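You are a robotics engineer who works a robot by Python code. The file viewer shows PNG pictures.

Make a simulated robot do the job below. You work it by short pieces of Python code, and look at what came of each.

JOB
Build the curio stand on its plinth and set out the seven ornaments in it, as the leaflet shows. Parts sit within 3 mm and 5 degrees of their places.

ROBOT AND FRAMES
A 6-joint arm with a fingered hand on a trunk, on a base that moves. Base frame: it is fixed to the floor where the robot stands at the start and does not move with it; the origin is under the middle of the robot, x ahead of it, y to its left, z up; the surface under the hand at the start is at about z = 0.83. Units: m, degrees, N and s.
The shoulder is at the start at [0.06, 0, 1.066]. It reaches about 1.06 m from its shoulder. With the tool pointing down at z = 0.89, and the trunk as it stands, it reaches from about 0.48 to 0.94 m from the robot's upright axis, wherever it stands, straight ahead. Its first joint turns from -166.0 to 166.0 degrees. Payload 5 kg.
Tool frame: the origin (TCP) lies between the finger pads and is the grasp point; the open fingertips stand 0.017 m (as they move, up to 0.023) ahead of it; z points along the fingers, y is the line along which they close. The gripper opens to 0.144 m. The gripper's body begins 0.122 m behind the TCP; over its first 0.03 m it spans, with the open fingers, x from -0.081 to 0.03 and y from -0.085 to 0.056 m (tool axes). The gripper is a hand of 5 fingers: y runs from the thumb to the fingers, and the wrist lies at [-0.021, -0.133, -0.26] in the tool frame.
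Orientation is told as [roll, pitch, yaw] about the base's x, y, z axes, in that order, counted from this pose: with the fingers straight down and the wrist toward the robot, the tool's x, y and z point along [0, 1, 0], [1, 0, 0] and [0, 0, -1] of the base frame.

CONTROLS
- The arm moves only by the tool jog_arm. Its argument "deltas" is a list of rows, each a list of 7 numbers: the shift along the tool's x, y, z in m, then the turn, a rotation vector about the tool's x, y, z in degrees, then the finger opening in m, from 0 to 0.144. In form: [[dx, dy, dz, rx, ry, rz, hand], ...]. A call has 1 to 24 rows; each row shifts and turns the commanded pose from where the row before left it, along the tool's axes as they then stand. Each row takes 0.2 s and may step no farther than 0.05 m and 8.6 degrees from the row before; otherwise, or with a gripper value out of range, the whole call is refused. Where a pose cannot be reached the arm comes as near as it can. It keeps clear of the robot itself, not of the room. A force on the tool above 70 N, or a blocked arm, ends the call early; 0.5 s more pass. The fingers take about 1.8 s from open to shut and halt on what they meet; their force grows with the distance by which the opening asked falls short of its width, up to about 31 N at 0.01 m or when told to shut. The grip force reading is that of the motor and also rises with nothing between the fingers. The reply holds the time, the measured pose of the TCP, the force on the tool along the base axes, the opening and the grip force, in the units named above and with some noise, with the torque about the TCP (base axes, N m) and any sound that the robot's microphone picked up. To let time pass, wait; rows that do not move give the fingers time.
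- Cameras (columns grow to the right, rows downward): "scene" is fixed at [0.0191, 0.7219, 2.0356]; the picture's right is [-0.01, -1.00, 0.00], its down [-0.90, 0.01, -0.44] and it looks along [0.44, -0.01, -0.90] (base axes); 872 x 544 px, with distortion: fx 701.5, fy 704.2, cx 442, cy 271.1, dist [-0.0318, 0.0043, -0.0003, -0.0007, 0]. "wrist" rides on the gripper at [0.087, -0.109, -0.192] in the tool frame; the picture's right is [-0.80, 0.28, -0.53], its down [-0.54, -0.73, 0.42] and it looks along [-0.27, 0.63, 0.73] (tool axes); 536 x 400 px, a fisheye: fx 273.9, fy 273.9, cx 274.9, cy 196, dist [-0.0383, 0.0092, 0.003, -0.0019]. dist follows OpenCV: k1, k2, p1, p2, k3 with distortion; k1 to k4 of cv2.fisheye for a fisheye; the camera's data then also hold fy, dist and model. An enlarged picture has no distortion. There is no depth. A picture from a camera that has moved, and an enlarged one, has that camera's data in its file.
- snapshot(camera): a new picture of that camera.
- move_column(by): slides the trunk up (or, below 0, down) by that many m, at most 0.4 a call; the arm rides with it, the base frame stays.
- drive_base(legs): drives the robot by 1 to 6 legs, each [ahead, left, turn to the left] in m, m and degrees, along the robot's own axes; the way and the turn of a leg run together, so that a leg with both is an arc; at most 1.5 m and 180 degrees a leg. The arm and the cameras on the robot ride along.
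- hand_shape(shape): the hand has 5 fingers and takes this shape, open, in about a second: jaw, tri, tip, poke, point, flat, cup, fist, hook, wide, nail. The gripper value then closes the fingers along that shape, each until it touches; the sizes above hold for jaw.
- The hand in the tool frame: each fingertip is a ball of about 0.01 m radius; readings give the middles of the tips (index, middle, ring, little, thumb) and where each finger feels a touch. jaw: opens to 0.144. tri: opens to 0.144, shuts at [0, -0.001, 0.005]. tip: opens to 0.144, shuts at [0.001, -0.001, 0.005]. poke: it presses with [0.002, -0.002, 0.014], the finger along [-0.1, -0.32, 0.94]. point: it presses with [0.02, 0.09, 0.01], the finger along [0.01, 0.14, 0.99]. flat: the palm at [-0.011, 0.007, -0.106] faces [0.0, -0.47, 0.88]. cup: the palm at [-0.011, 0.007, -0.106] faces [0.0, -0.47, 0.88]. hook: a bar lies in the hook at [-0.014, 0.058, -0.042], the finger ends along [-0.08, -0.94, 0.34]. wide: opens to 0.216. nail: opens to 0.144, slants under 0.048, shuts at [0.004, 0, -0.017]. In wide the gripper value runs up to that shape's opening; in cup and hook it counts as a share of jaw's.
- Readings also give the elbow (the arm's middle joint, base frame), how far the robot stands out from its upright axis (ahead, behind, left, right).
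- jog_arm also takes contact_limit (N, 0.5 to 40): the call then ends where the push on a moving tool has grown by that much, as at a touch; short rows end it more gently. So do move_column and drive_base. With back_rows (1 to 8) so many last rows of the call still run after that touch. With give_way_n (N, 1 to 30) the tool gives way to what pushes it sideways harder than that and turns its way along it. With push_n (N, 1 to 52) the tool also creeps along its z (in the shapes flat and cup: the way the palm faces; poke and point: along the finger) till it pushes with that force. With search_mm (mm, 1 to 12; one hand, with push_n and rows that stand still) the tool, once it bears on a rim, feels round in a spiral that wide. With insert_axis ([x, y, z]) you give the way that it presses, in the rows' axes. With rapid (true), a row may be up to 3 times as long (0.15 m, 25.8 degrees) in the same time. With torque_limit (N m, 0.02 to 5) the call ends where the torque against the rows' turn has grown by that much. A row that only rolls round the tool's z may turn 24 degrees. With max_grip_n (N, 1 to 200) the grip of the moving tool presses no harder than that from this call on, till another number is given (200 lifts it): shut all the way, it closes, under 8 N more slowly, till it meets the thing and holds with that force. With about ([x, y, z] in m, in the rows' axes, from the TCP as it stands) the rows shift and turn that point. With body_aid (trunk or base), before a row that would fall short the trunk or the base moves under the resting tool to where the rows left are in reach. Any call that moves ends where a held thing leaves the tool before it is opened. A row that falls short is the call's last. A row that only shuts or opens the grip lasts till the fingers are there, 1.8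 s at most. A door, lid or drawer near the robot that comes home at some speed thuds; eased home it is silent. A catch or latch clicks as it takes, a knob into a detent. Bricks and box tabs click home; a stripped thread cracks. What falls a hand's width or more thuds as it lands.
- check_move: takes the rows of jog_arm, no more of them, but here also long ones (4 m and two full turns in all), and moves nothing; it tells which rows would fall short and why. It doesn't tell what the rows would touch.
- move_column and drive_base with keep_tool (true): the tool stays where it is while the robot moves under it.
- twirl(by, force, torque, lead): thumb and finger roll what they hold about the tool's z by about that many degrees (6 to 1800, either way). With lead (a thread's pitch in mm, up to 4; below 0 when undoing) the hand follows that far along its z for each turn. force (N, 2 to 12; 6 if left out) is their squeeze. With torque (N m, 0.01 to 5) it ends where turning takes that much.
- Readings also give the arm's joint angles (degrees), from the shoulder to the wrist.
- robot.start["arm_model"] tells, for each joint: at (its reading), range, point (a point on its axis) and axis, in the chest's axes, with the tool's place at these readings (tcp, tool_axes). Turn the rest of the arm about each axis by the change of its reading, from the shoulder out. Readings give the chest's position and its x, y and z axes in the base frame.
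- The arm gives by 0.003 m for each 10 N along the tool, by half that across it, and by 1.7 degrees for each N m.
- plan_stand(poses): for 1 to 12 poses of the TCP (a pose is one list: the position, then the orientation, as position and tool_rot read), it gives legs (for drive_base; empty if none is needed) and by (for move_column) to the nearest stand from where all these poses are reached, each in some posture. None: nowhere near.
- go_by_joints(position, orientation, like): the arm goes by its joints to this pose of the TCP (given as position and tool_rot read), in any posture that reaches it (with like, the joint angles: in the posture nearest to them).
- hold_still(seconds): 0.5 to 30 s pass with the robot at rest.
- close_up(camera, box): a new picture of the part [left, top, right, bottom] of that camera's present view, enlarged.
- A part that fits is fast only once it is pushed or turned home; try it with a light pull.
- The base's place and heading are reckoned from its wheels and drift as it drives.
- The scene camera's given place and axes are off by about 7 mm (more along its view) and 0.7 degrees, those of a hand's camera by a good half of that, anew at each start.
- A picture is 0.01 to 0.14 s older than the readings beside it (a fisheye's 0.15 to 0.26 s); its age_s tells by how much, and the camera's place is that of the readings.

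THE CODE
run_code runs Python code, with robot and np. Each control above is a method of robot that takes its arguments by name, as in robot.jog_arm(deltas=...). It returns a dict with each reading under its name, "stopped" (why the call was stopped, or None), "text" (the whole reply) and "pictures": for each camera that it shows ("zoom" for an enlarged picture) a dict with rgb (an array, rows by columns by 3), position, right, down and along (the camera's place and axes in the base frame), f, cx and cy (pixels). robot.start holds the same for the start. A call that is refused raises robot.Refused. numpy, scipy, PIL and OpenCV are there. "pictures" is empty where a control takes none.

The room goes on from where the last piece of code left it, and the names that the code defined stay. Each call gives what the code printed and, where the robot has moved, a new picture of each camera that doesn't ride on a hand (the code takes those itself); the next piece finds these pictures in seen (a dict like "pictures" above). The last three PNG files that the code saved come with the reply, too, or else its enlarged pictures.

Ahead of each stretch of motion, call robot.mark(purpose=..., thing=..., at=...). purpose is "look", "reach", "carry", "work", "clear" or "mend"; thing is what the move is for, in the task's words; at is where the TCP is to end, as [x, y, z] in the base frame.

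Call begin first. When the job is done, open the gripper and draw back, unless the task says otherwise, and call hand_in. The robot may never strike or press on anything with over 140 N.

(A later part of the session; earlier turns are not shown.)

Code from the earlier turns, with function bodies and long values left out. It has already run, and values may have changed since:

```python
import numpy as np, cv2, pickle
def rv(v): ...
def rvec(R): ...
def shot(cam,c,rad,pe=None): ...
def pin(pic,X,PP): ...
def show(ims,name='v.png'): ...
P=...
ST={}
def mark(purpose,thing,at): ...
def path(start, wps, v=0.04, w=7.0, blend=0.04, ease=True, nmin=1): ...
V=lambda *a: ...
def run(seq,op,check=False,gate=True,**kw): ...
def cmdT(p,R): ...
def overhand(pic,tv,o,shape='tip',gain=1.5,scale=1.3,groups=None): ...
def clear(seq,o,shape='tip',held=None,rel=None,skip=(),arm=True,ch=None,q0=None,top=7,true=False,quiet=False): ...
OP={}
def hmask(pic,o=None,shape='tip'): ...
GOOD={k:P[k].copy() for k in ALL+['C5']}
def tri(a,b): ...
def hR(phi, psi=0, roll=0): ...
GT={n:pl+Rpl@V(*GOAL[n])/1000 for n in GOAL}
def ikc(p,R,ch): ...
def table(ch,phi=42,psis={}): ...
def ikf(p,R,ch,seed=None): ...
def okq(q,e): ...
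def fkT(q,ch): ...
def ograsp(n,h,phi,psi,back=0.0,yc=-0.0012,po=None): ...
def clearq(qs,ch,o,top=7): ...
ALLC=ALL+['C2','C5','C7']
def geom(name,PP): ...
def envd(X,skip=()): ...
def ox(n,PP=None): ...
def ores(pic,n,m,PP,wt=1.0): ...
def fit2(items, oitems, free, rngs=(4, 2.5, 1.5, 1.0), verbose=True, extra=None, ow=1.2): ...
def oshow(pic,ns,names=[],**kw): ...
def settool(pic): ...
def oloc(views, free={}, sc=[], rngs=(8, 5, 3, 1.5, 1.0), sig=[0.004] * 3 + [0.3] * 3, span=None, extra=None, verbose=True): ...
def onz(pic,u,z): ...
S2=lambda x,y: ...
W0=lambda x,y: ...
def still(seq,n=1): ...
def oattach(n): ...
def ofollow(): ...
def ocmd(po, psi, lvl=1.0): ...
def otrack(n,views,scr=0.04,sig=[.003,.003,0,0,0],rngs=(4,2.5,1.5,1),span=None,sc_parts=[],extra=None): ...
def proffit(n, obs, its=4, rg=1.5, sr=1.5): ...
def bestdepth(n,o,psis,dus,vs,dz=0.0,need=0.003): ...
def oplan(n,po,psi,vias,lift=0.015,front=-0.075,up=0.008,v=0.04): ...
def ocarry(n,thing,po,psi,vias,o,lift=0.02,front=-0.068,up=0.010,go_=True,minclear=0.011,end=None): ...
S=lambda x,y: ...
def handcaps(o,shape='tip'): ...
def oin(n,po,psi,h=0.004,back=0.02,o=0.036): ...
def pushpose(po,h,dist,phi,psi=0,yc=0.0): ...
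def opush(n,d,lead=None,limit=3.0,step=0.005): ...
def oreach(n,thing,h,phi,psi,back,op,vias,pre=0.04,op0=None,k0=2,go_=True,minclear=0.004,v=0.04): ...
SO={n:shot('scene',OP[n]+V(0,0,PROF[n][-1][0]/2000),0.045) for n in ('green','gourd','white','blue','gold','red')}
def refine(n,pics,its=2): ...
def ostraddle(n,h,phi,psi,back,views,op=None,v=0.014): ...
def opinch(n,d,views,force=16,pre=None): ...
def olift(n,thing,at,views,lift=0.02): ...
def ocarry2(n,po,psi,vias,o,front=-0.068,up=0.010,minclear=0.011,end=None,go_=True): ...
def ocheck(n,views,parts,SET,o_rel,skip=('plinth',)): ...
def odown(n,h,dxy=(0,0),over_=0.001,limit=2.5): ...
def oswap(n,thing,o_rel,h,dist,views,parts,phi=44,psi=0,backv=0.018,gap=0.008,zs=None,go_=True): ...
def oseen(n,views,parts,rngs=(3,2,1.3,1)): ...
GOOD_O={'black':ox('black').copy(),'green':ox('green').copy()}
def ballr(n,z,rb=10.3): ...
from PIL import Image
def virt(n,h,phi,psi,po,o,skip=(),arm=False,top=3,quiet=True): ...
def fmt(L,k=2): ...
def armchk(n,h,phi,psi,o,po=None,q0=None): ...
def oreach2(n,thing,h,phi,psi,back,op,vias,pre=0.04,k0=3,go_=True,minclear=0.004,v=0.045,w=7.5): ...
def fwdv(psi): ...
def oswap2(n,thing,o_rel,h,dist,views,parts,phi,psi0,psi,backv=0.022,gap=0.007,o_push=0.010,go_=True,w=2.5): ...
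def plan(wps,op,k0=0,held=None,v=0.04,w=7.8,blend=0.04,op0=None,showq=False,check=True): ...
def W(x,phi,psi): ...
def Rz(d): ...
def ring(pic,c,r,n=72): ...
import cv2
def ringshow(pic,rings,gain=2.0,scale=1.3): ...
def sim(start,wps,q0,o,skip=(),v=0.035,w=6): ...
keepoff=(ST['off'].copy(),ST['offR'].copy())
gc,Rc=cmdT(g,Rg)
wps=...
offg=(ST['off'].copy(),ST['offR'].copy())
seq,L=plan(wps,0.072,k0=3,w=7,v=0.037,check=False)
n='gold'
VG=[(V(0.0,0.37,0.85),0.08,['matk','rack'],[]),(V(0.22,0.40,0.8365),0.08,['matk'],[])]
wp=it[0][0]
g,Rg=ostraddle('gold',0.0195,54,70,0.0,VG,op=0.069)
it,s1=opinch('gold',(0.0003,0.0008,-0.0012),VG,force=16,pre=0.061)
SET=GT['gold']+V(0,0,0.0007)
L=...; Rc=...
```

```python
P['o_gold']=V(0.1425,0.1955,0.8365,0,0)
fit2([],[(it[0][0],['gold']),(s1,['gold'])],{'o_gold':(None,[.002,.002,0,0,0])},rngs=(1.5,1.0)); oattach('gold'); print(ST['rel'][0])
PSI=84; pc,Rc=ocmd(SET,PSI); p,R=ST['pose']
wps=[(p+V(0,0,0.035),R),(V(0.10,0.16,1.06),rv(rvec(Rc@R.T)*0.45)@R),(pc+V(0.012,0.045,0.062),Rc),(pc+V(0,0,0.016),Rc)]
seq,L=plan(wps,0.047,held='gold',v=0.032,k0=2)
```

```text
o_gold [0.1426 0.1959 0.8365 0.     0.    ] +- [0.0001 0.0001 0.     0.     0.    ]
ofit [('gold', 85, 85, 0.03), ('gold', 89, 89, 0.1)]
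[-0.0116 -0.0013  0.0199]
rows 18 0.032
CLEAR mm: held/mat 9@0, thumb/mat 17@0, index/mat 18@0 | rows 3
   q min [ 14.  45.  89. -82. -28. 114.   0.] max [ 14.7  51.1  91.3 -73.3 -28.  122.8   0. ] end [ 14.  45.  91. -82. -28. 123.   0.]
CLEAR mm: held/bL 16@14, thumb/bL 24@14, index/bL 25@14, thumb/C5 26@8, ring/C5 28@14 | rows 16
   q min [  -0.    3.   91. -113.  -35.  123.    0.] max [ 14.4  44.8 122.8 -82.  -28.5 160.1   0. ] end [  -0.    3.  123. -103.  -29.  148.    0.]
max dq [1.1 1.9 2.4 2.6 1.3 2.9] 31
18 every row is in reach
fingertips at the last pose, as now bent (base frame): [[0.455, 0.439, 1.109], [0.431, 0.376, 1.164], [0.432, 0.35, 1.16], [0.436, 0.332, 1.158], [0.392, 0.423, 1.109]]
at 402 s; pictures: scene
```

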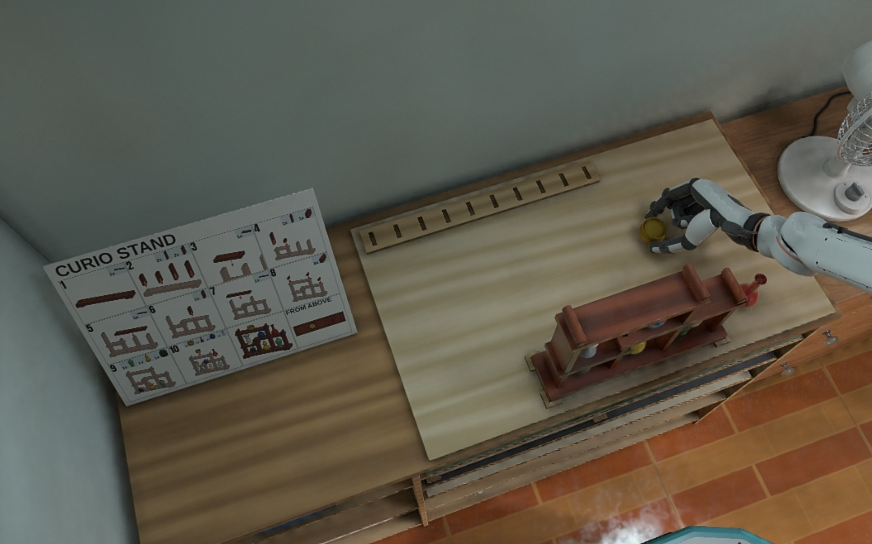

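```python
wps=[(p+V(0,0,0.035),R),(V(0.10,0.16,1.075),rv(rvec(Rc@R.T)*0.5)@R),(pc+V(0.012,0.045,0.064),Rc),(pc+V(0,0,0.016),Rc)]
seq,L=plan(wps,0.047,held='gold',v=0.032,k0=2,check=False); assert L[0][1][0]>0.012
mark('carry','gold pot',pc+ST['off']); r=run(seq,0.0); ofollow()
GP=['bL','C2','C5']
VS6=[(V(-0.15,0.0,1.075),0.05,ALLC,[]),(V(-0.09,-0.02,1.0),0.08,ALLC,[])]
rel=ST['rel']
it,s1=otrack('gold',VS6,sig=[.0015,.0015,.001,1,1],span=(.006,.006,.005),sc_parts=GP,scr=0.06,rngs=(3,2,1.3,1))
seen_=ox('gold').copy(); ST['rel']=rel; ofollow(); print(seen_[:3]-SET,seen_[3:],ox('gold')[:3]-SET,ox('gold')[3:])
show([oshow(it[1][0],['gold'],ALLC,gain=1.3,scale=1.2),oshow(it[2][0],['gold'],ALLC,gain=1.3,scale=1.2)],'v2.png')
```

```text
rows 19 0.032
CLEAR mm: held/mat 9@0, thumb/mat 17@0, index/mat 18@0 | rows 3
   q min [ 15.  45.  89. -82. -28. 114.   0.] max [ 14.7  51.1  91.  -73.2 -28.  122.6   0. ] end [ 15.  45.  91. -82. -28. 123.   0.]
CLEAR mm: held/bL 16@15, thumb/bL 24@15, index/bL 25@15, ring/C5 28@15, thumb/C5 33@9 | rows 17
   q min [  -0.    3.   91. -113.  -36.  123.    0.] max [ 14.5  45.2 122.8 -81.7 -28.5 161.    0. ] end [  -0.    3.  123. -103.  -29.  148.    0.]
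max dq [1.  1.8 2.4 2.5 1.3 2.8] 33
t=406.2 stop: None | p [-0.0499 -0.0005  1.113 ] F [ 0.4  1.  -1.3] open 0.0432 grip 16.2 tips [0.0006, 0.0319, 0.0064] [-0.0003, -0.0316, 0.004] q [-0.1, 2.7, 0.0, 122.7, -103.4, -29.7, 148.6]
   > touch: [[0.0007, 0.025, 0.0061], -, -, -, [-0.0024, -0.0245, 0.0052]]
coarse pe142 [ 0.    -0.002  0.004]
pe142 [ 0.0045  0.0009  0.0011 -0.0264  0.0531  0.0702] +- [0.0005 0.0004 0.0003 0.0473 0.0628 0.0745]
o_gold [-0.0507 -0.0011  1.0885  0.0616 -0.2768] +- [0.0003 0.0004 0.0003 0.6232 0.58  ]
ofit [('gold', 77, 77, 0.14), ('gold', 97, 97, 0.11)]
tool seen [-0.0484  0.0006  1.1111] off [ 0.0019 -0.0026  0.0007] [ 0.1111  0.5437 -0.1635] read-cmd [ 0.0004 -0.0036  0.0026]
[-0.     -0.0018  0.019 ] [ 0.0616 -0.2768] [-0.0003 -0.0012  0.0187] [-0.2114  0.1301]
at 406 s; pictures: scene, v1.png, v2.png
```

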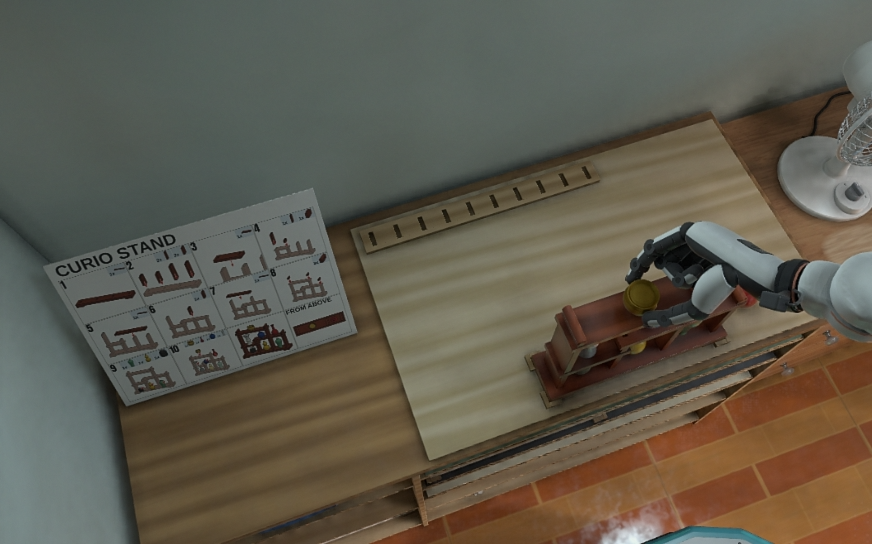

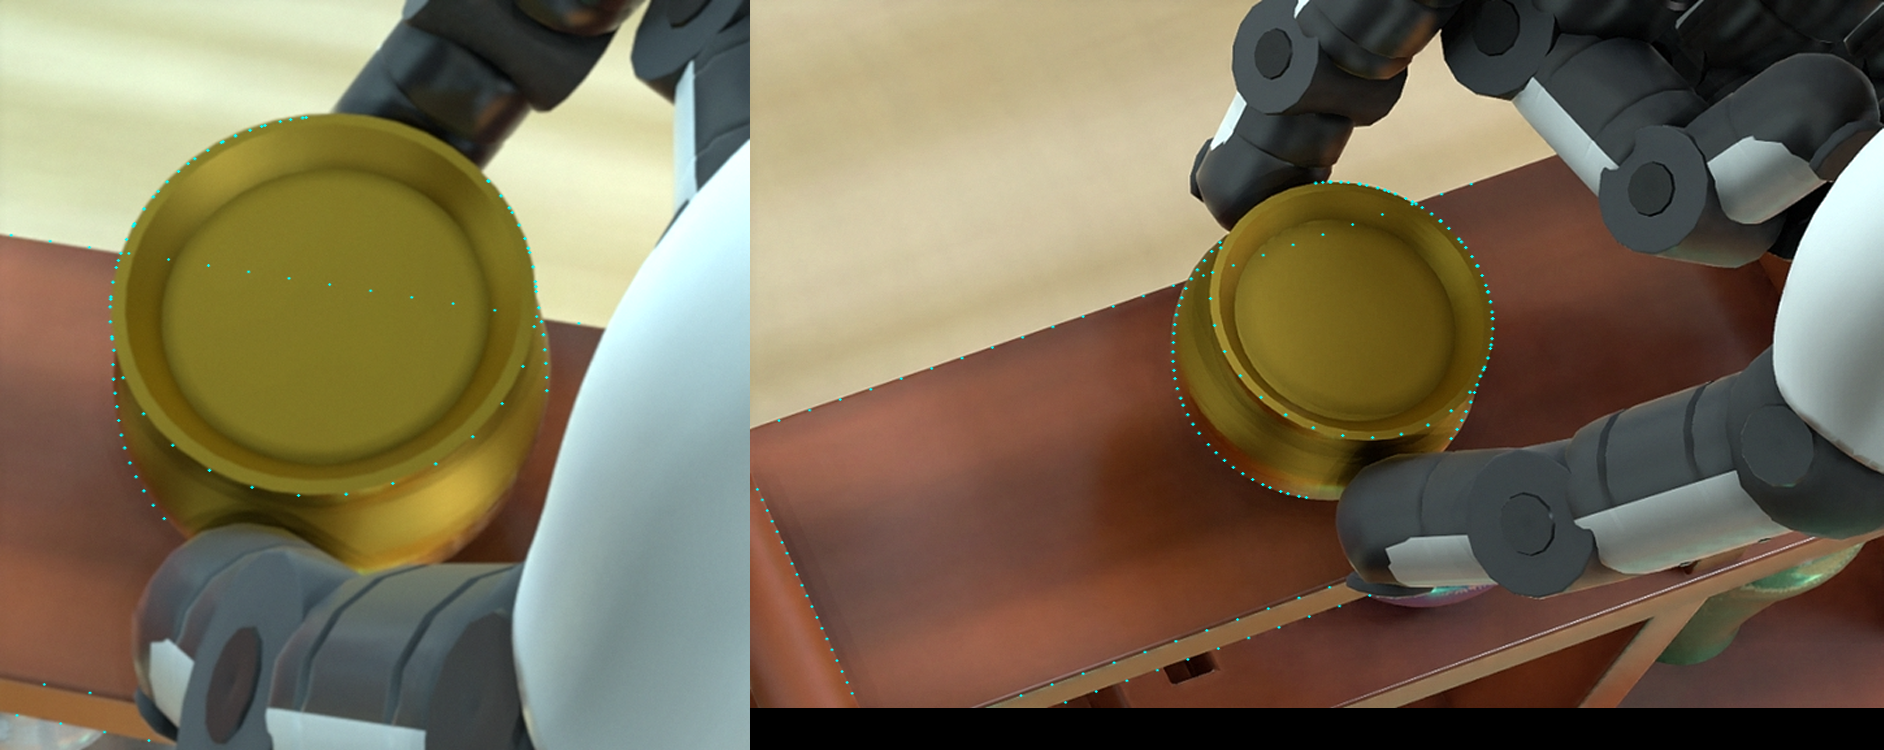

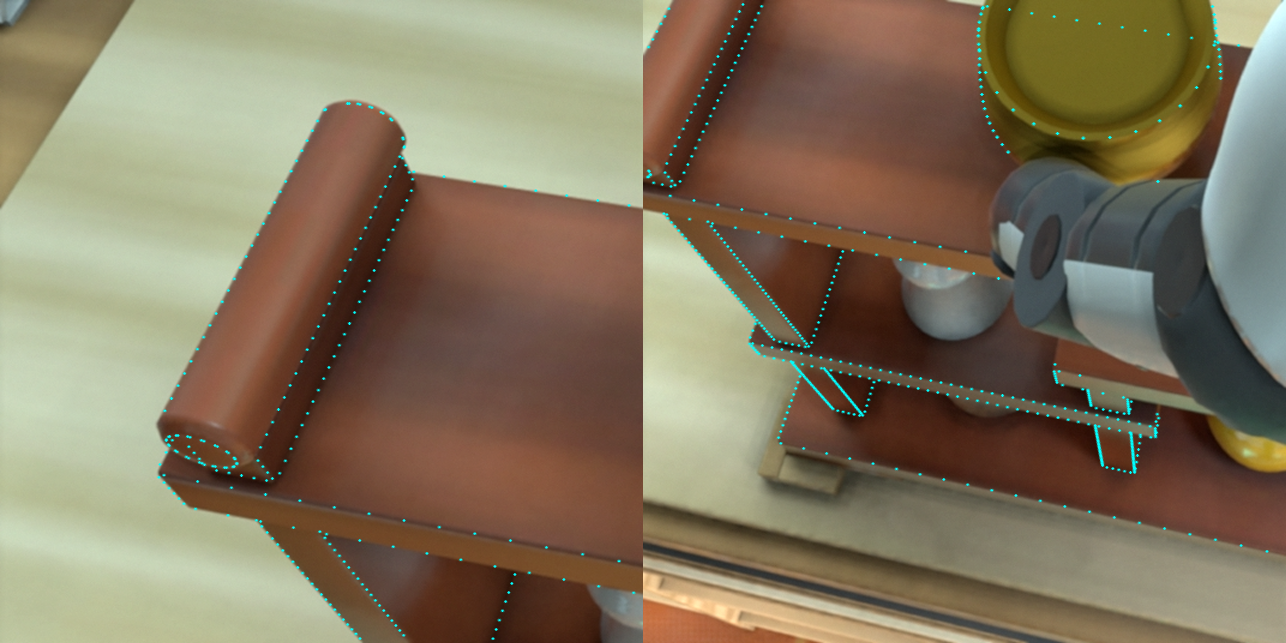

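```python
P['o_gold']=np.r_[0.6*seen_[:3]+0.4*ox('gold')[:3],0,0]; oattach('gold')
p,R=ST['pose']; d=SET-ox('gold')[:3]; print(d)
seq=still([(p+V(d[0]*f,d[1]*f,z),R) for f,z in ((0.4,-0.005),(0.8,-0.010),(1,-0.014),(1,-0.0162),(1,-0.018),(1,-0.0196))])
r=run(seq,0.0,contact_limit=2.5); ofollow(); print(r.get('mean force'),r['contact_force'])
seen_=ocheck('gold',VS6,GP,SET,0.058,skip=())
```

```text
[ 0.0001  0.0015 -0.0189]
t=407.9 stop: stopped in row 6: the force on the tool changed by as much as was asked; the commanded pose now lies on the row's line, as far along as the tool got | p [-0.0507  0.0008  1.0955] F [-0.5  0.3  1.5] open 0.044 grip 15.7 tips [0.0006, 0.0319, 0.0064] [-0.0003, -0.0316, 0.004] q [-0.1, 4.3, 0.0, 123.6, -98.9, -28.9, 143.1]
   > touch: [[0.0009, 0.0263, 0.006], -, -, -, [-0.0017, -0.0243, 0.004]]
   > stopped in row 6: the force on the tool changed by as much as was asked; the commanded pose now lies on the row's line, as far along as the tool got
None [0.1, 0.6, 1.5]
coarse pe143 [ 0.002 -0.001  0.001]
pe143 [ 0.0048  0.0025 -0.0005 -0.1574 -0.0266  0.1099] +- [0.0005 0.0004 0.0003 0.0472 0.0653 0.073 ]
o_gold [-0.05   -0.0006  1.071  -0.2185 -0.3561] +- [0.0003 0.0003 0.0003 0.5456 0.5232]
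ofit [('gold', 86, 87, 0.15), ('gold', 99, 99, 0.11)]
tool seen [-0.0478  0.001   1.093 ] off [ 0.0023 -0.0018 -0.0008] [-0.0869  0.459  -0.0367] read-cmd [-0.0005 -0.002   0.0017]
OFF seen [ 0.0006 -0.0012  0.0015] [-0.2185 -0.3561] by hand [ 0.0005 -0.0012  0.0007]
CLEAR mm: thumb/bL 10@0, index/bL 11@0, ring/C5 13@0, ring/bL 32@0, palm/C5 36@0, middle/bL 37@0 | rows 1
at 408 s; pictures: scene, v1.png
```

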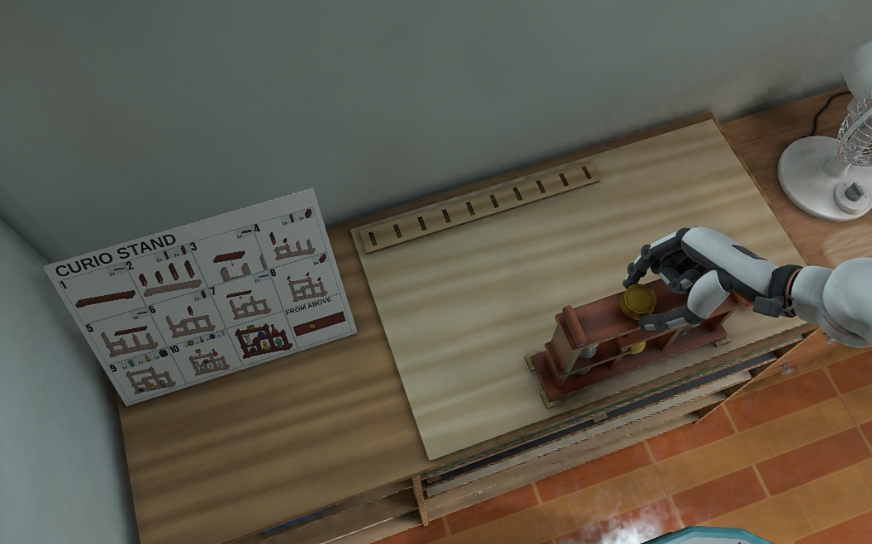

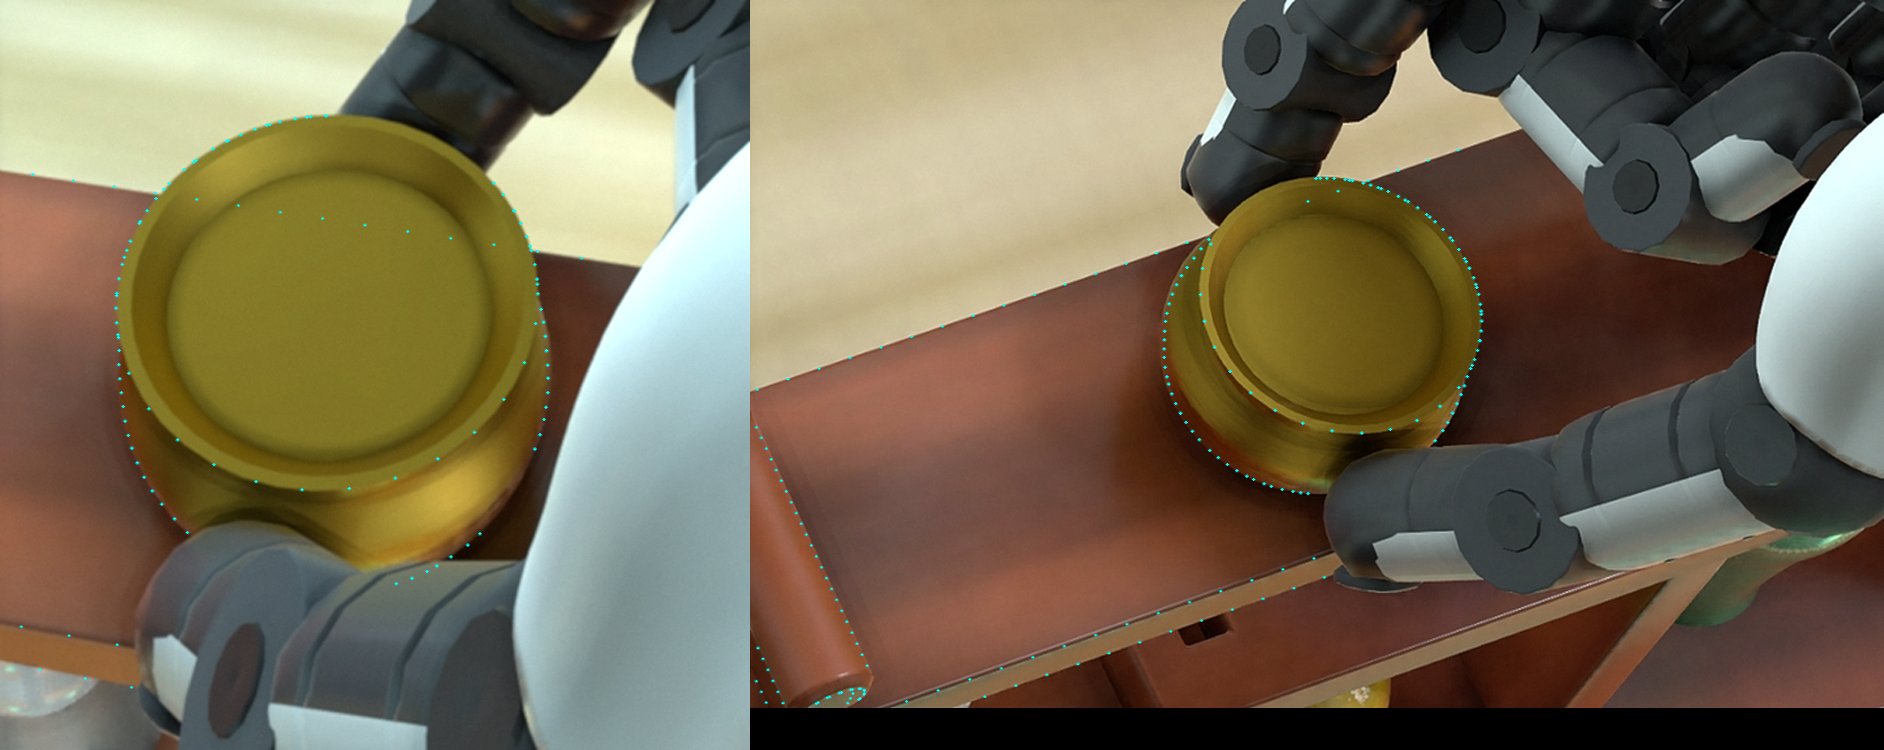

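```python
P['o_gold']=V(-0.0498,-0.0003,1.0695,0,0); OP['gold']=ox('gold')[:3].copy()
p,R=ST['pose']
for phi,psi in ((44,62),(44,68),(48,66),(40,66)):
    armchk('red',0.068,phi,psi,0.04,q0=np.array([35,35,120,-54,-49,100.]))
    armchk('red',0.068,phi,psi,0.026,po=GT['red'],q0=np.array([17,5,135,-58,-32,112.]))
print([(z,round(ballr('red',z),1)) for z in range(54,90,3)])
s1=[(p,R),(p,R)]+path((p,R),[(p+V(0.010,-0.001,0.036),R)],v=0.014,ease=False)
L,Q=clear(s1,0.060,q0=np.array([0,4,123,-99,-29,143.]))
g,Rg=ograsp('red',0.068,44,66); gc,Rc=cmdT(g,Rg)
wps=[W((0.02,-0.005,1.15),52,80),W((0.16,-0.005,1.13),48,72),W((0.28,0.0,1.02),44,66),(gc-Rc@V(0,0,0.04),Rc)]
s2=still(path(s1[-1],wps,v=0.036,w=7,blend=0.04)); L,Q=clear(s2,0.045,q0=Q[-1,:6]); print(len(s1),len(s2))
run(s1+s2,0.05,check=True)
```

```text
red 0.068 44 62  [ 35.  36. 119. -56. -51. 101.   0.]
red 0.068 44 62 thumb/bL 15.0 thumb/M1 22.4 thumb/C5 26.6 [ 18.   6. 135. -59. -34. 113.   0.]
red 0.068 44 68  [ 36.  38. 115. -65. -53. 106.   0.]
red 0.068 44 68 thumb/bL 17.3 thumb/M1 24.7 thumb/C5 28.8 [ 20.   9. 131. -68. -40. 119.   0.]
red 0.068 48 66  [ 35.  35. 117. -63. -47. 102.   0.]
red 0.068 48 66 thumb/bL 16.5 thumb/M1 23.9 thumb/C5 28.0 [ 18.   6. 132. -71. -33. 119.   0.]
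red 0.068 40 66  [ 37.  40. 115. -61. -57. 107.   0.]
red 0.068 40 66 thumb/bL 16.5 thumb/M1 23.9 thumb/C5 28.2 [ 21.  10. 133. -61. -44. 117.   0.]
[(54, np.float64(18.2)), (57, np.float64(18.2)), (60, np.float64(18.1)), (63, np.float64(18.1)), (66, np.float64(18.0)), (69, np.float64(18.0)), (72, np.float64(17.9)), (75, np.float64(17.9)), (78, np.float64(17.8)), (81, np.float64(18.7)), (84, np.float64(19.7)), (87, np.float64(20.6))]
CLEAR mm: thumb/gold 4@0, index/gold 7@0, middle/gold 10@0, thumb/bL 11@0, index/bL 12@0, ring/C5 13@0, ring/gold 28@0 | rows 5
   q min [  -0.    1.  122. -108.  -32.  143.    0.] max [  1.4   4.5 123.6 -99.  -28.6 153.8   0. ] end [   1.    1.  122. -108.  -32.  154.    0.]
CLEAR mm: thumb/gold 16@0, index/gold 17@0, thumb/red 23@14, index/red 24@14, thumb/C5 38@4, index/C5 39@3 | rows 16
   q min [   3.   -2.  116. -108.  -53.  110.    0.] max [ 40.1  34.  123.7 -68.4 -32.9 153.7   0. ] end [ 39.  34. 116. -68. -53. 110.   0.]
5 16
21 every row is in reach
fingertips at the last pose, as now bent (base frame): [[0.567, 0.126, 0.932], [0.525, 0.057, 0.985], [0.52, 0.034, 0.975], [0.518, 0.018, 0.968], [0.503, 0.131, 0.933]]
at 408 s; pictures: scene
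```

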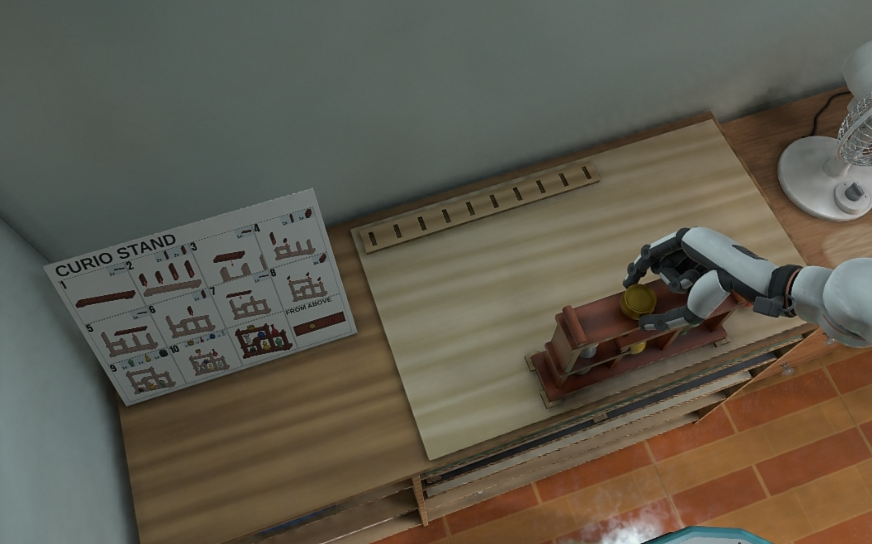

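```python
ST['held']=None
mark('clear','gold pot',s1[-1][0]+ST['off']); r=run(s1,0.061)
assert not r['stopped'] and r['opening']>0.055
mark('reach','red vase',g); r=run(s2,[0.061]*4+[0.042]*(len(s2)-4))
n='red'
VR=[(V(0.14,-0.0,0.96),0.07,ALLC,[]),(V(0.15,-0.01,0.87),0.06,ALLC,[]),(V(0.05,0.0,1.04),0.07,ALLC,[])]
it=oloc([(OP[n]+V(0,0,0.045),0.058,[],[n])]+VR,span=(.008,.008,.006))
show([oshow(it[0][0],[n],gain=1.2,scale=1.1),oshow(it[1][0],[n],ALLC,gain=1.2,scale=1.1),oshow(it[2][0],[n],ALLC,gain=1.2,scale=1.1)],'v1.png')
P['o_gold']=np.r_[GT['gold']+V(0,0,0.0007),0,0]
sg=shot('scene',ox('gold')[:3]+V(0,0,0.018),0.045)
fit2([],[(sg,['gold'])],{'o_gold':(None,[.003,.003,0,0,0])},rngs=(2.5,1.5,1.0)); print('gold off',ox('gold')[:3]-GT['gold'])
show([oshow(sg,['gold'],ALLC,gain=1.5,scale=1.3)],'v2.png')
```

```text
t=410.2 stop: None | p [-0.0393  0.0018  1.1327] F [0.  1.  0.6] open 0.0608 grip 0.0 tips [-0.0003, 0.0418, 0.0063] [0.0008, -0.042, 0.0037] q [1.3, 1.1, 0.0, 121.4, -108.0, -32.4, 154.3]
t=414.0 stop: None | p [0.2723 0.007  0.9344] F [0.5 0.9 0.3] open 0.0416 grip 0.0 tips [0.0001, 0.0307, 0.0058] [-0.0003, -0.0321, 0.004] q [39.0, 34.1, 0.0, 116.1, -67.5, -53.5, 110.0]
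coarse pe144 [ 0.001  0.002 -0.003]
pe144 [ 0.0082 -0.0002 -0.0017 -0.0916  0.2479  0.0763] +- [0.0002 0.0002 0.0002 0.0415 0.0371 0.0288]
ofit [('red', 67, 103, 0.46)]
tool seen [0.2769 0.0063 0.9313] off [ 0.0033 -0.0012 -0.0051] [ 0.1425  0.7867 -0.3707] read-cmd [-0.0014 -0.0005 -0.002 ]
o_gold [-0.05    0.0003  1.0695  0.      0.    ] +- [0.0001 0.0001 0.     0.     0.    ]
ofit [('gold', 122, 122, 0.15)]
gold off [ 0.0006 -0.0004  0.0007]
at 414 s; pictures: scene, v1.png, v2.png
```

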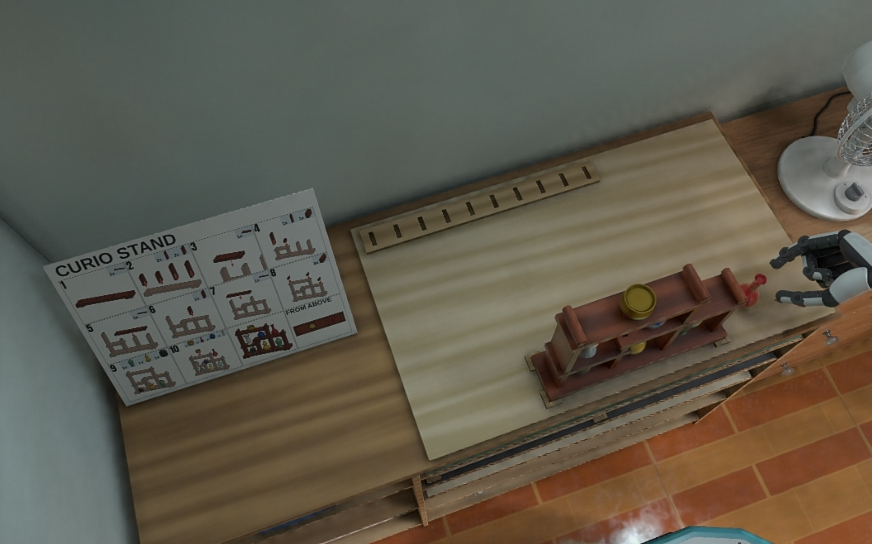

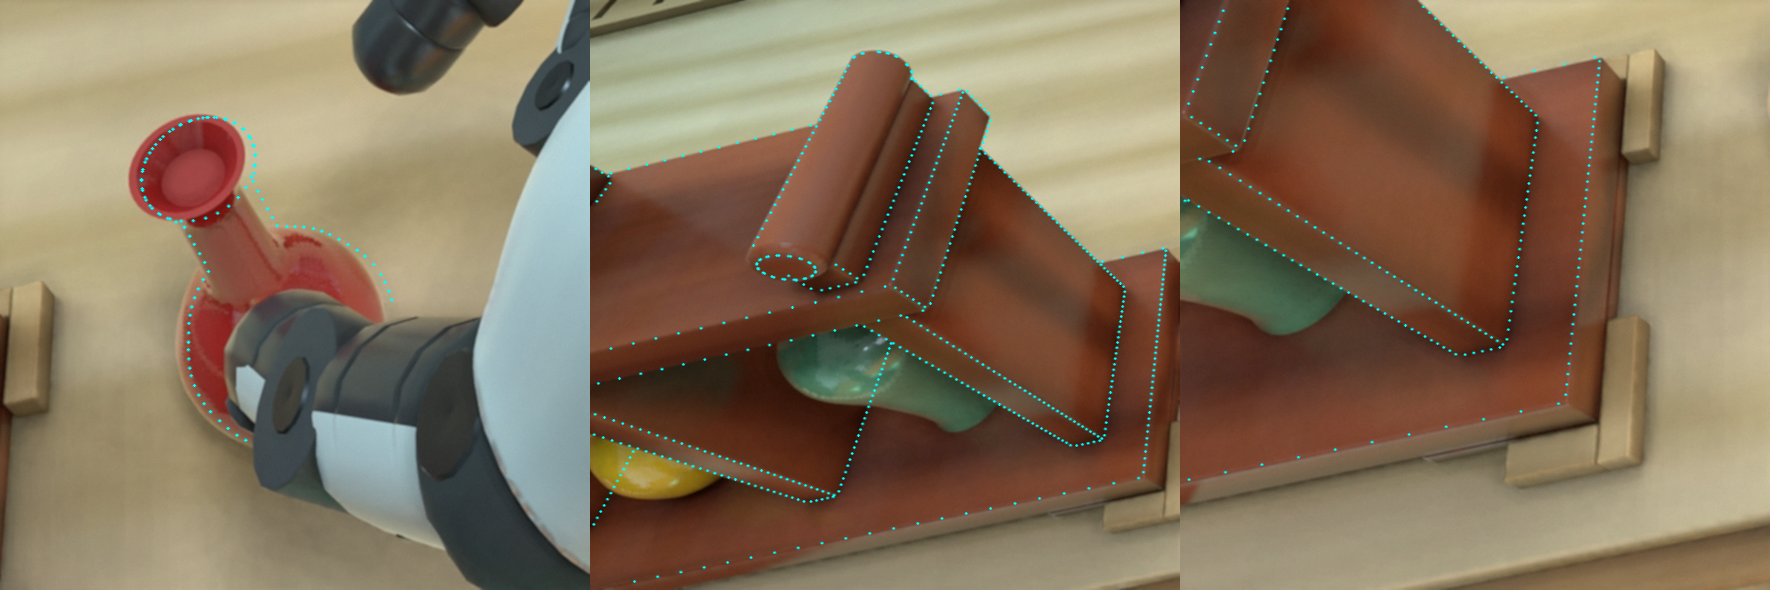

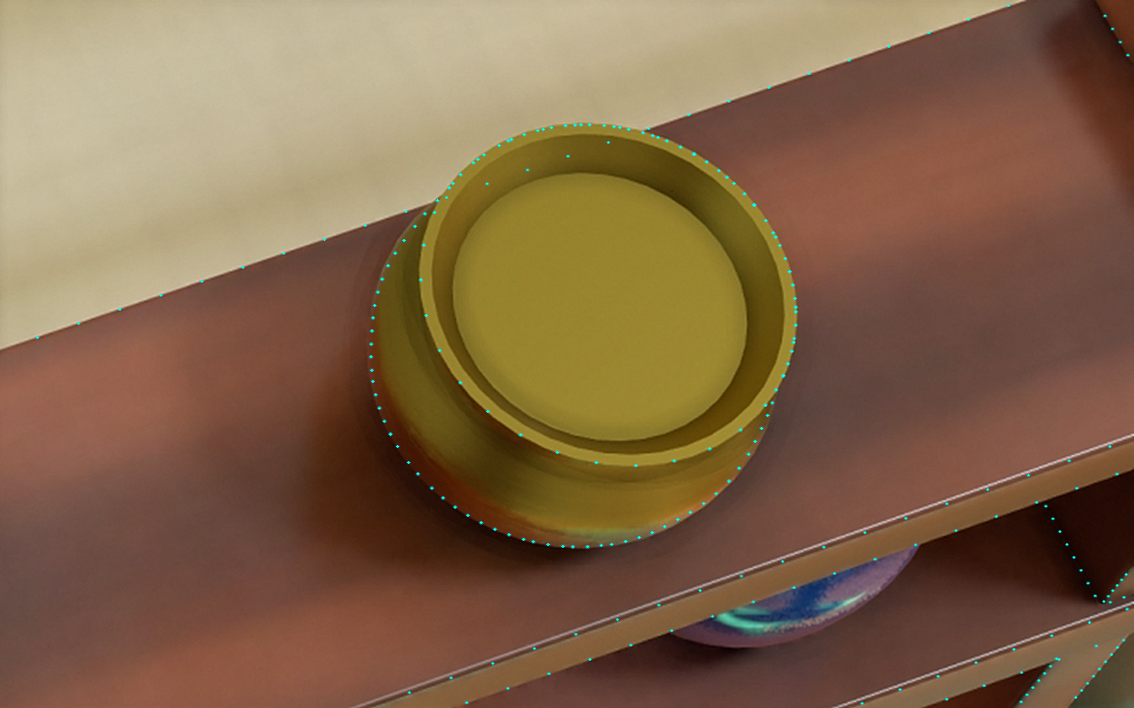

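```python
GOOD_O['gold']=ox('gold').copy()
n='red'
sr=hmask(shot('scene',OP[n]+V(0,0,0.045),0.055))
print(ox(n))
it=oloc([(OP[n]+V(0,0,0.045),0.058,[],[n])]+VR,free={'o_red':(None,[.004,.004,0,0,0])},sc=[(sr,['bM','C7','T4'],[n])],rngs=(5,3,2,1.3,1))
wp=it[0][0]
refine('red',[sr,wp])
show([oshow(wp,[n],gain=1.2,scale=1.3),oshow(sr,[n],['bM','C7','T4'],gain=1.5,scale=1.3)],'v1.png')
```

```text
[0.2451 0.0182 0.8365 0.     0.    ]
pe145 [ 0.0083 -0.0004 -0.0019 -0.0723  0.2805  0.0636] +- [0.0002 0.0002 0.0002 0.0416 0.0371 0.029 ]
o_red [0.2438 0.0182 0.8365 0.     0.    ] +- [0.0001 0.0001 0.     0.     0.    ]
ofit [('red', 92, 105, 0.43), ('red', 87, 98, 0.28)]
tool seen [0.2769 0.0062 0.9312] off [ 0.0033 -0.0013 -0.0052] [ 0.1617  0.8194 -0.3834] read-cmd [-0.0014 -0.0005 -0.002 ]
red [(0.0, 14.0), (5.96, 19.15), (14.88, 22.69), (22.01, 23.26), (32.06, 20.01), (42.02, 12.01), (50.04, 7.94), (80.1, 6.97), (90.9, 10.8)] 0.3245828572997746
red [(0.0, 14.0), (6.01, 19.13), (14.84, 22.63), (21.99, 23.27), (32.06, 19.98), (42.02, 12.0), (50.06, 7.83), (80.22, 6.34), (91.26, 10.9)] 0.2633143432276988
red [0.2435 0.0181 0.8365 0.     0.    ]
at 414 s; pictures: v1.png
```

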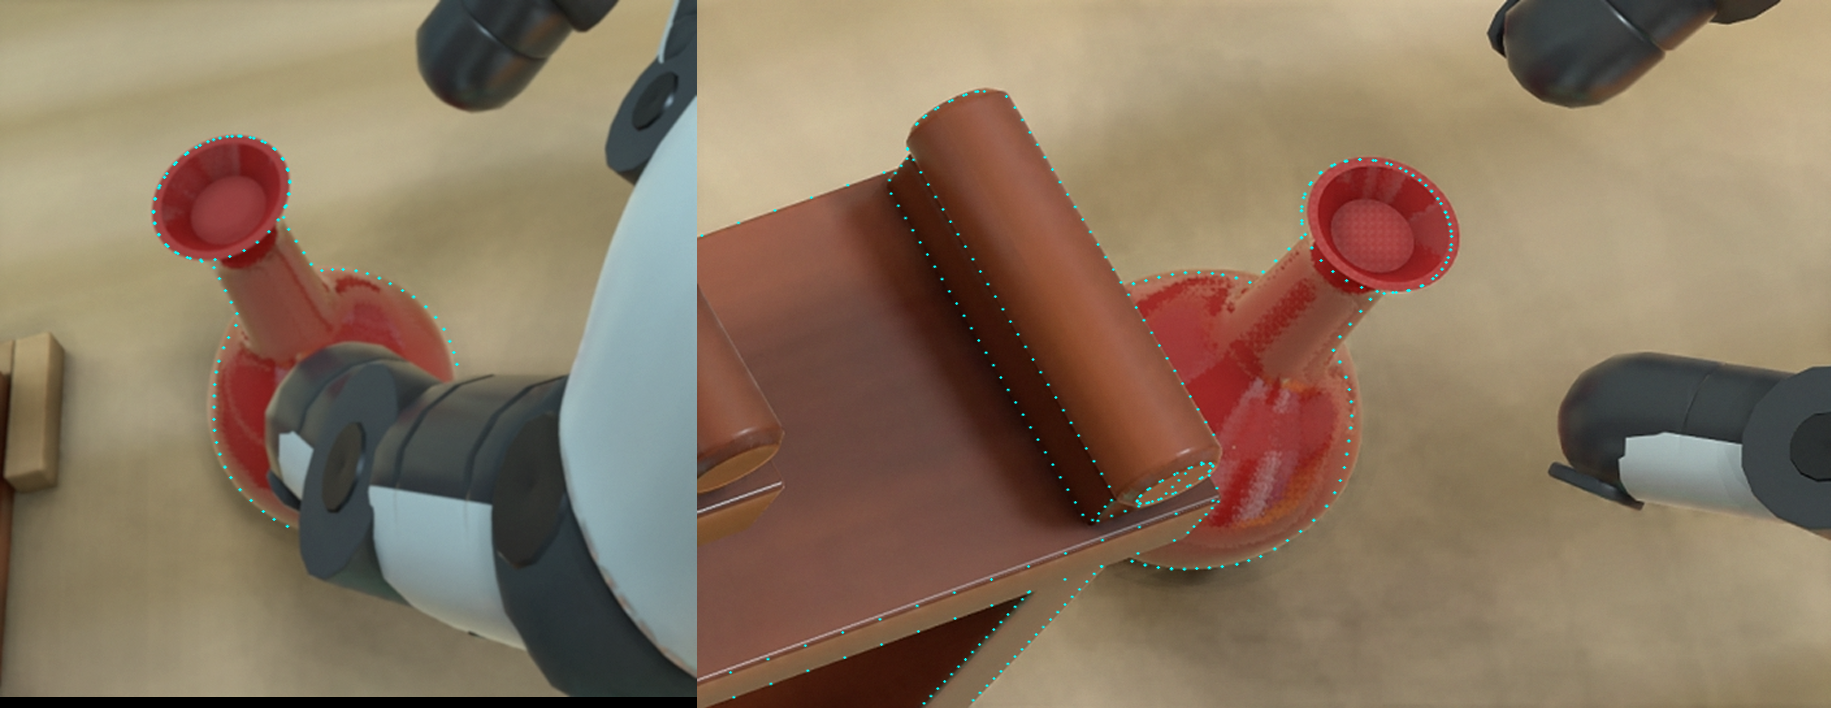

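```python
g,Rg=ostraddle('red',0.068,44,66,0.0,VR,op=0.036)
p,R=ST['tv']; s2_=shot('scene',OP['red']+V(0,0,0.068),0.04)
im=overhand(s2_,ST['tv'],0.036,gain=1.5,scale=1.4,groups=['thumb','index'])
for z in (0.068,0.0912):
    q=pin(s2_,(OP['red']+V(0,0,z))[None],P)[0][0]; cv2.drawMarker(im,(int(q[0]*1.4),int(q[1]*1.4)),(0,255,255),cv2.MARKER_CROSS,12,1)
tips=p+np.array(ST['r']['fingertips'])@R.T
for t in tips[[0,4]]:
    q=pin(s2_,t[None],P)[0][0]; cv2.drawMarker(im,(int(q[0]*1.4),int(q[1]*1.4)),(255,255,0),cv2.MARKER_CROSS,12,1)
Image.fromarray(im).save('v2.png')
```

```text
CLEAR mm: thumb/red 10@4, index/red 12@4, middle/red 22@4 | rows 6
   q min [ 35.  35. 116. -67. -53. 104.   0.] max [ 38.8  37.  116.5 -62.  -51.8 108.8   0. ] end [ 35.  37. 116. -62. -52. 104.   0.]
t=415.5 stop: None | p [0.2439 0.0189 0.9134] F [ 0.4 -0.1 -1. ] open 0.0362 grip 0.0 tips [-0.0008, 0.0287, 0.0052] [0.0002, -0.0295, 0.0035] q [35.2, 36.1, 0.0, 117.0, -62.0, -51.7, 104.9]
pe146 [ 0.0069  0.0003 -0.0023 -0.112   0.1784  0.049 ] +- [0.0001 0.0002 0.0002 0.0431 0.0354 0.0296]
ofit [('red', 75, 77, 0.18)]
tool seen [0.2468 0.0169 0.9096] off [ 0.0019 -0.0016 -0.0032] [ 0.0431  0.6797 -0.3528] read-cmd [-0.0011  0.0003  0.0006]
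tips [[ 0.012   0.0264  0.0689]
 [-0.0111 -0.027   0.0709]] corr [ 0.0014  0.0003 -0.002 ]
at 416 s; pictures: scene, v1.png, v2.png
```

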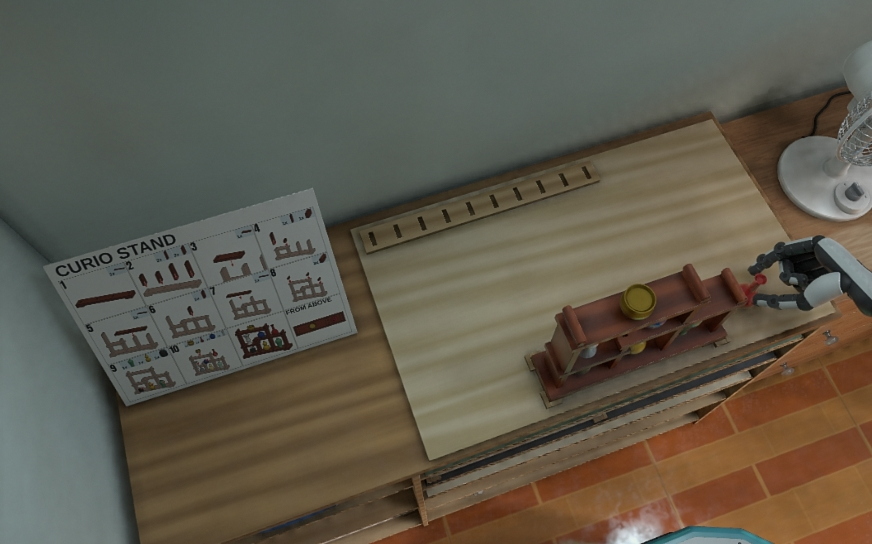

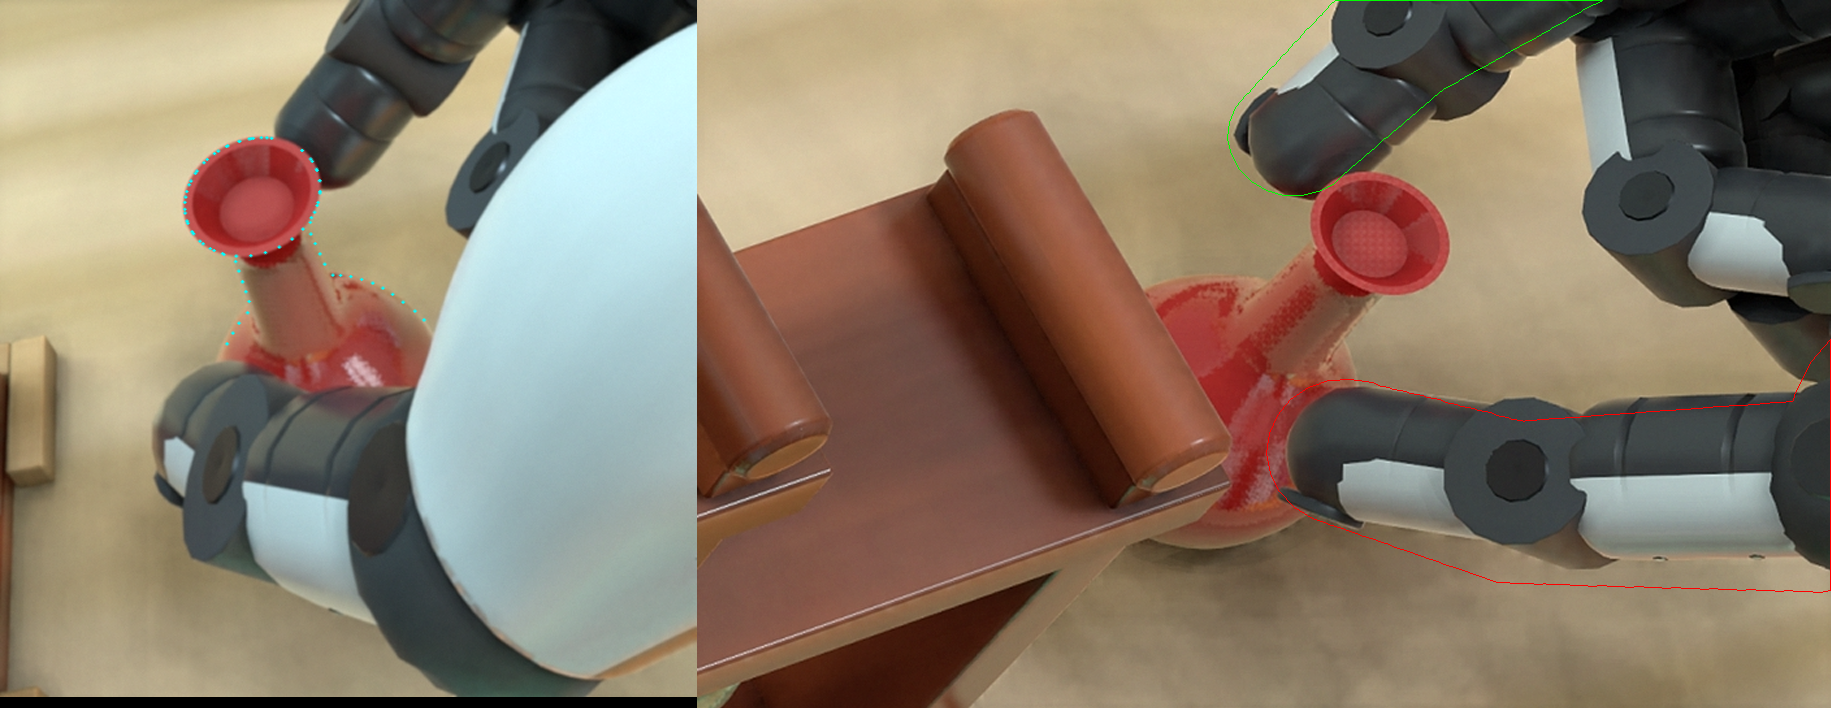

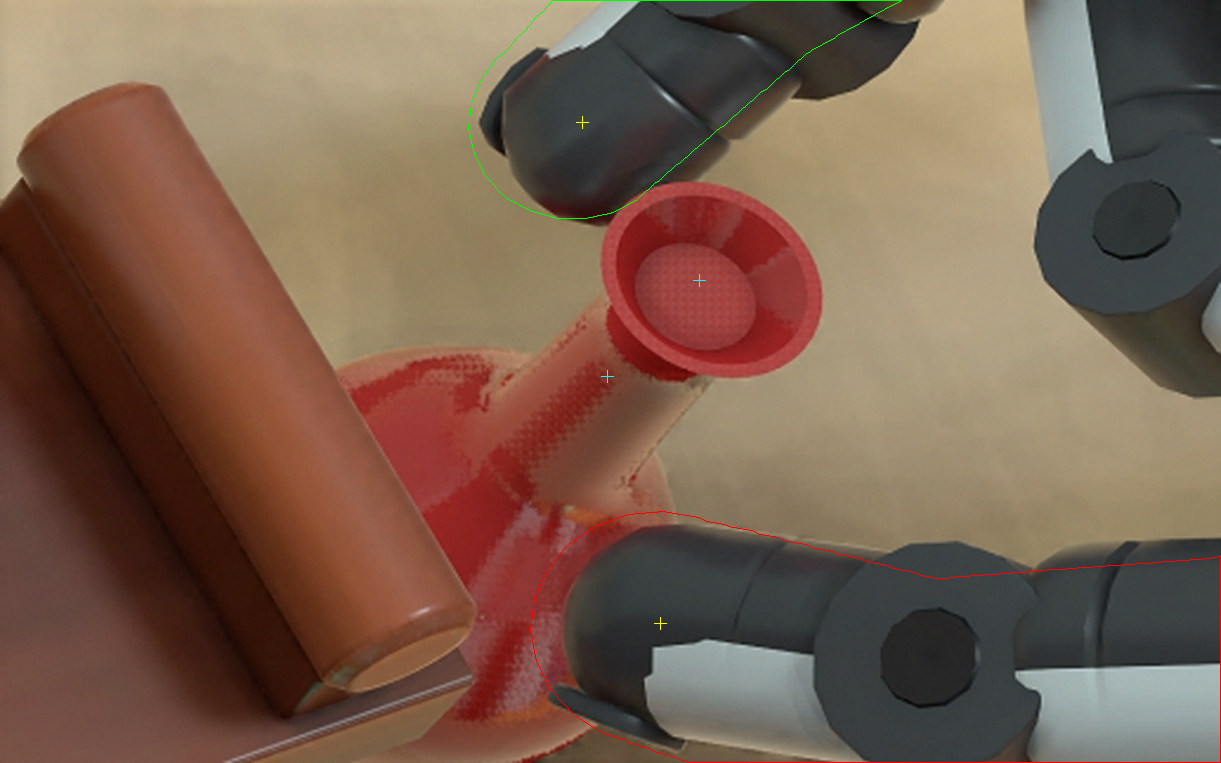

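```python
it,s1=opinch('red',(0.0001,0.0016,-0.0008),VR,force=16,pre=0.028)
print(ST['r']['opening'],ST['r']['gripper_force'])
SET=GT['red'].copy()
for psi in (62,68,74):
    pc,Rc=ocmd(SET,psi); L,Q=clear([(pc,Rc)],0.028,skip=('red',),quiet=True,q0=np.array([18,6,135,-59,-34,113.])); print(psi,fmt(L,6),Q[-1].round(0))
```

```text
t=417.8 stop: None | p [0.2435 0.0201 0.911 ] F [-1.3  0.1  0.8] open 0.012 grip 16.4 tips [0.0011, 0.0152, 0.0054] [-0.0004, -0.0148, 0.0039] q [35.0, 36.4, 0.0, 116.6, -61.9, -51.6, 104.8]
   > mean force: [-0.23, 0.03, -0.09]
   > touch: [[0.0014, 0.0086, 0.0042], -, -, -, [-0.0002, -0.0068, 0.0048]]
pe147 [ 0.0072 -0.0001 -0.0027 -0.1306  0.1752  0.0984] +- [0.0001 0.0002 0.0002 0.042  0.0365 0.0303]
o_red [ 0.2446  0.0194  0.8368 -0.3831 -0.1299] +- [0.0007 0.0003 0.0002 0.2581 0.5003]
ofit [('red', 49, 50, 0.2), ('red', 60, 60, 0.27)]
tool seen [0.247  0.0194 0.9082] off [ 0.0019 -0.0007 -0.0038] [ 0.0523  0.6455 -0.3599] read-cmd [-0.0016 -0.0001 -0.001 ]
rel [-0.0497 -0.0009  0.0514] tips [[ 0.0043  0.0157  0.0685]
 [-0.006  -0.0126  0.0685]]
0.012 16.4
62 thumb/bL 12.4 thumb/M1 19.8 thumb/C5 24.2 index/bL 36.2 [ 17.   6. 135. -59. -34. 112.   0.]
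68 thumb/bL 14.8 thumb/M1 22.2 thumb/C5 26.5 index/bL 33.8 [ 20.   8. 131. -68. -40. 119.   0.]
74 thumb/bL 17.3 thumb/M1 24.7 thumb/C5 28.7 index/bL 31.3 index/M1 38.7 [ 22.  11. 127. -74. -45. 123.   0.]
at 418 s; pictures: scene, v1.png
```

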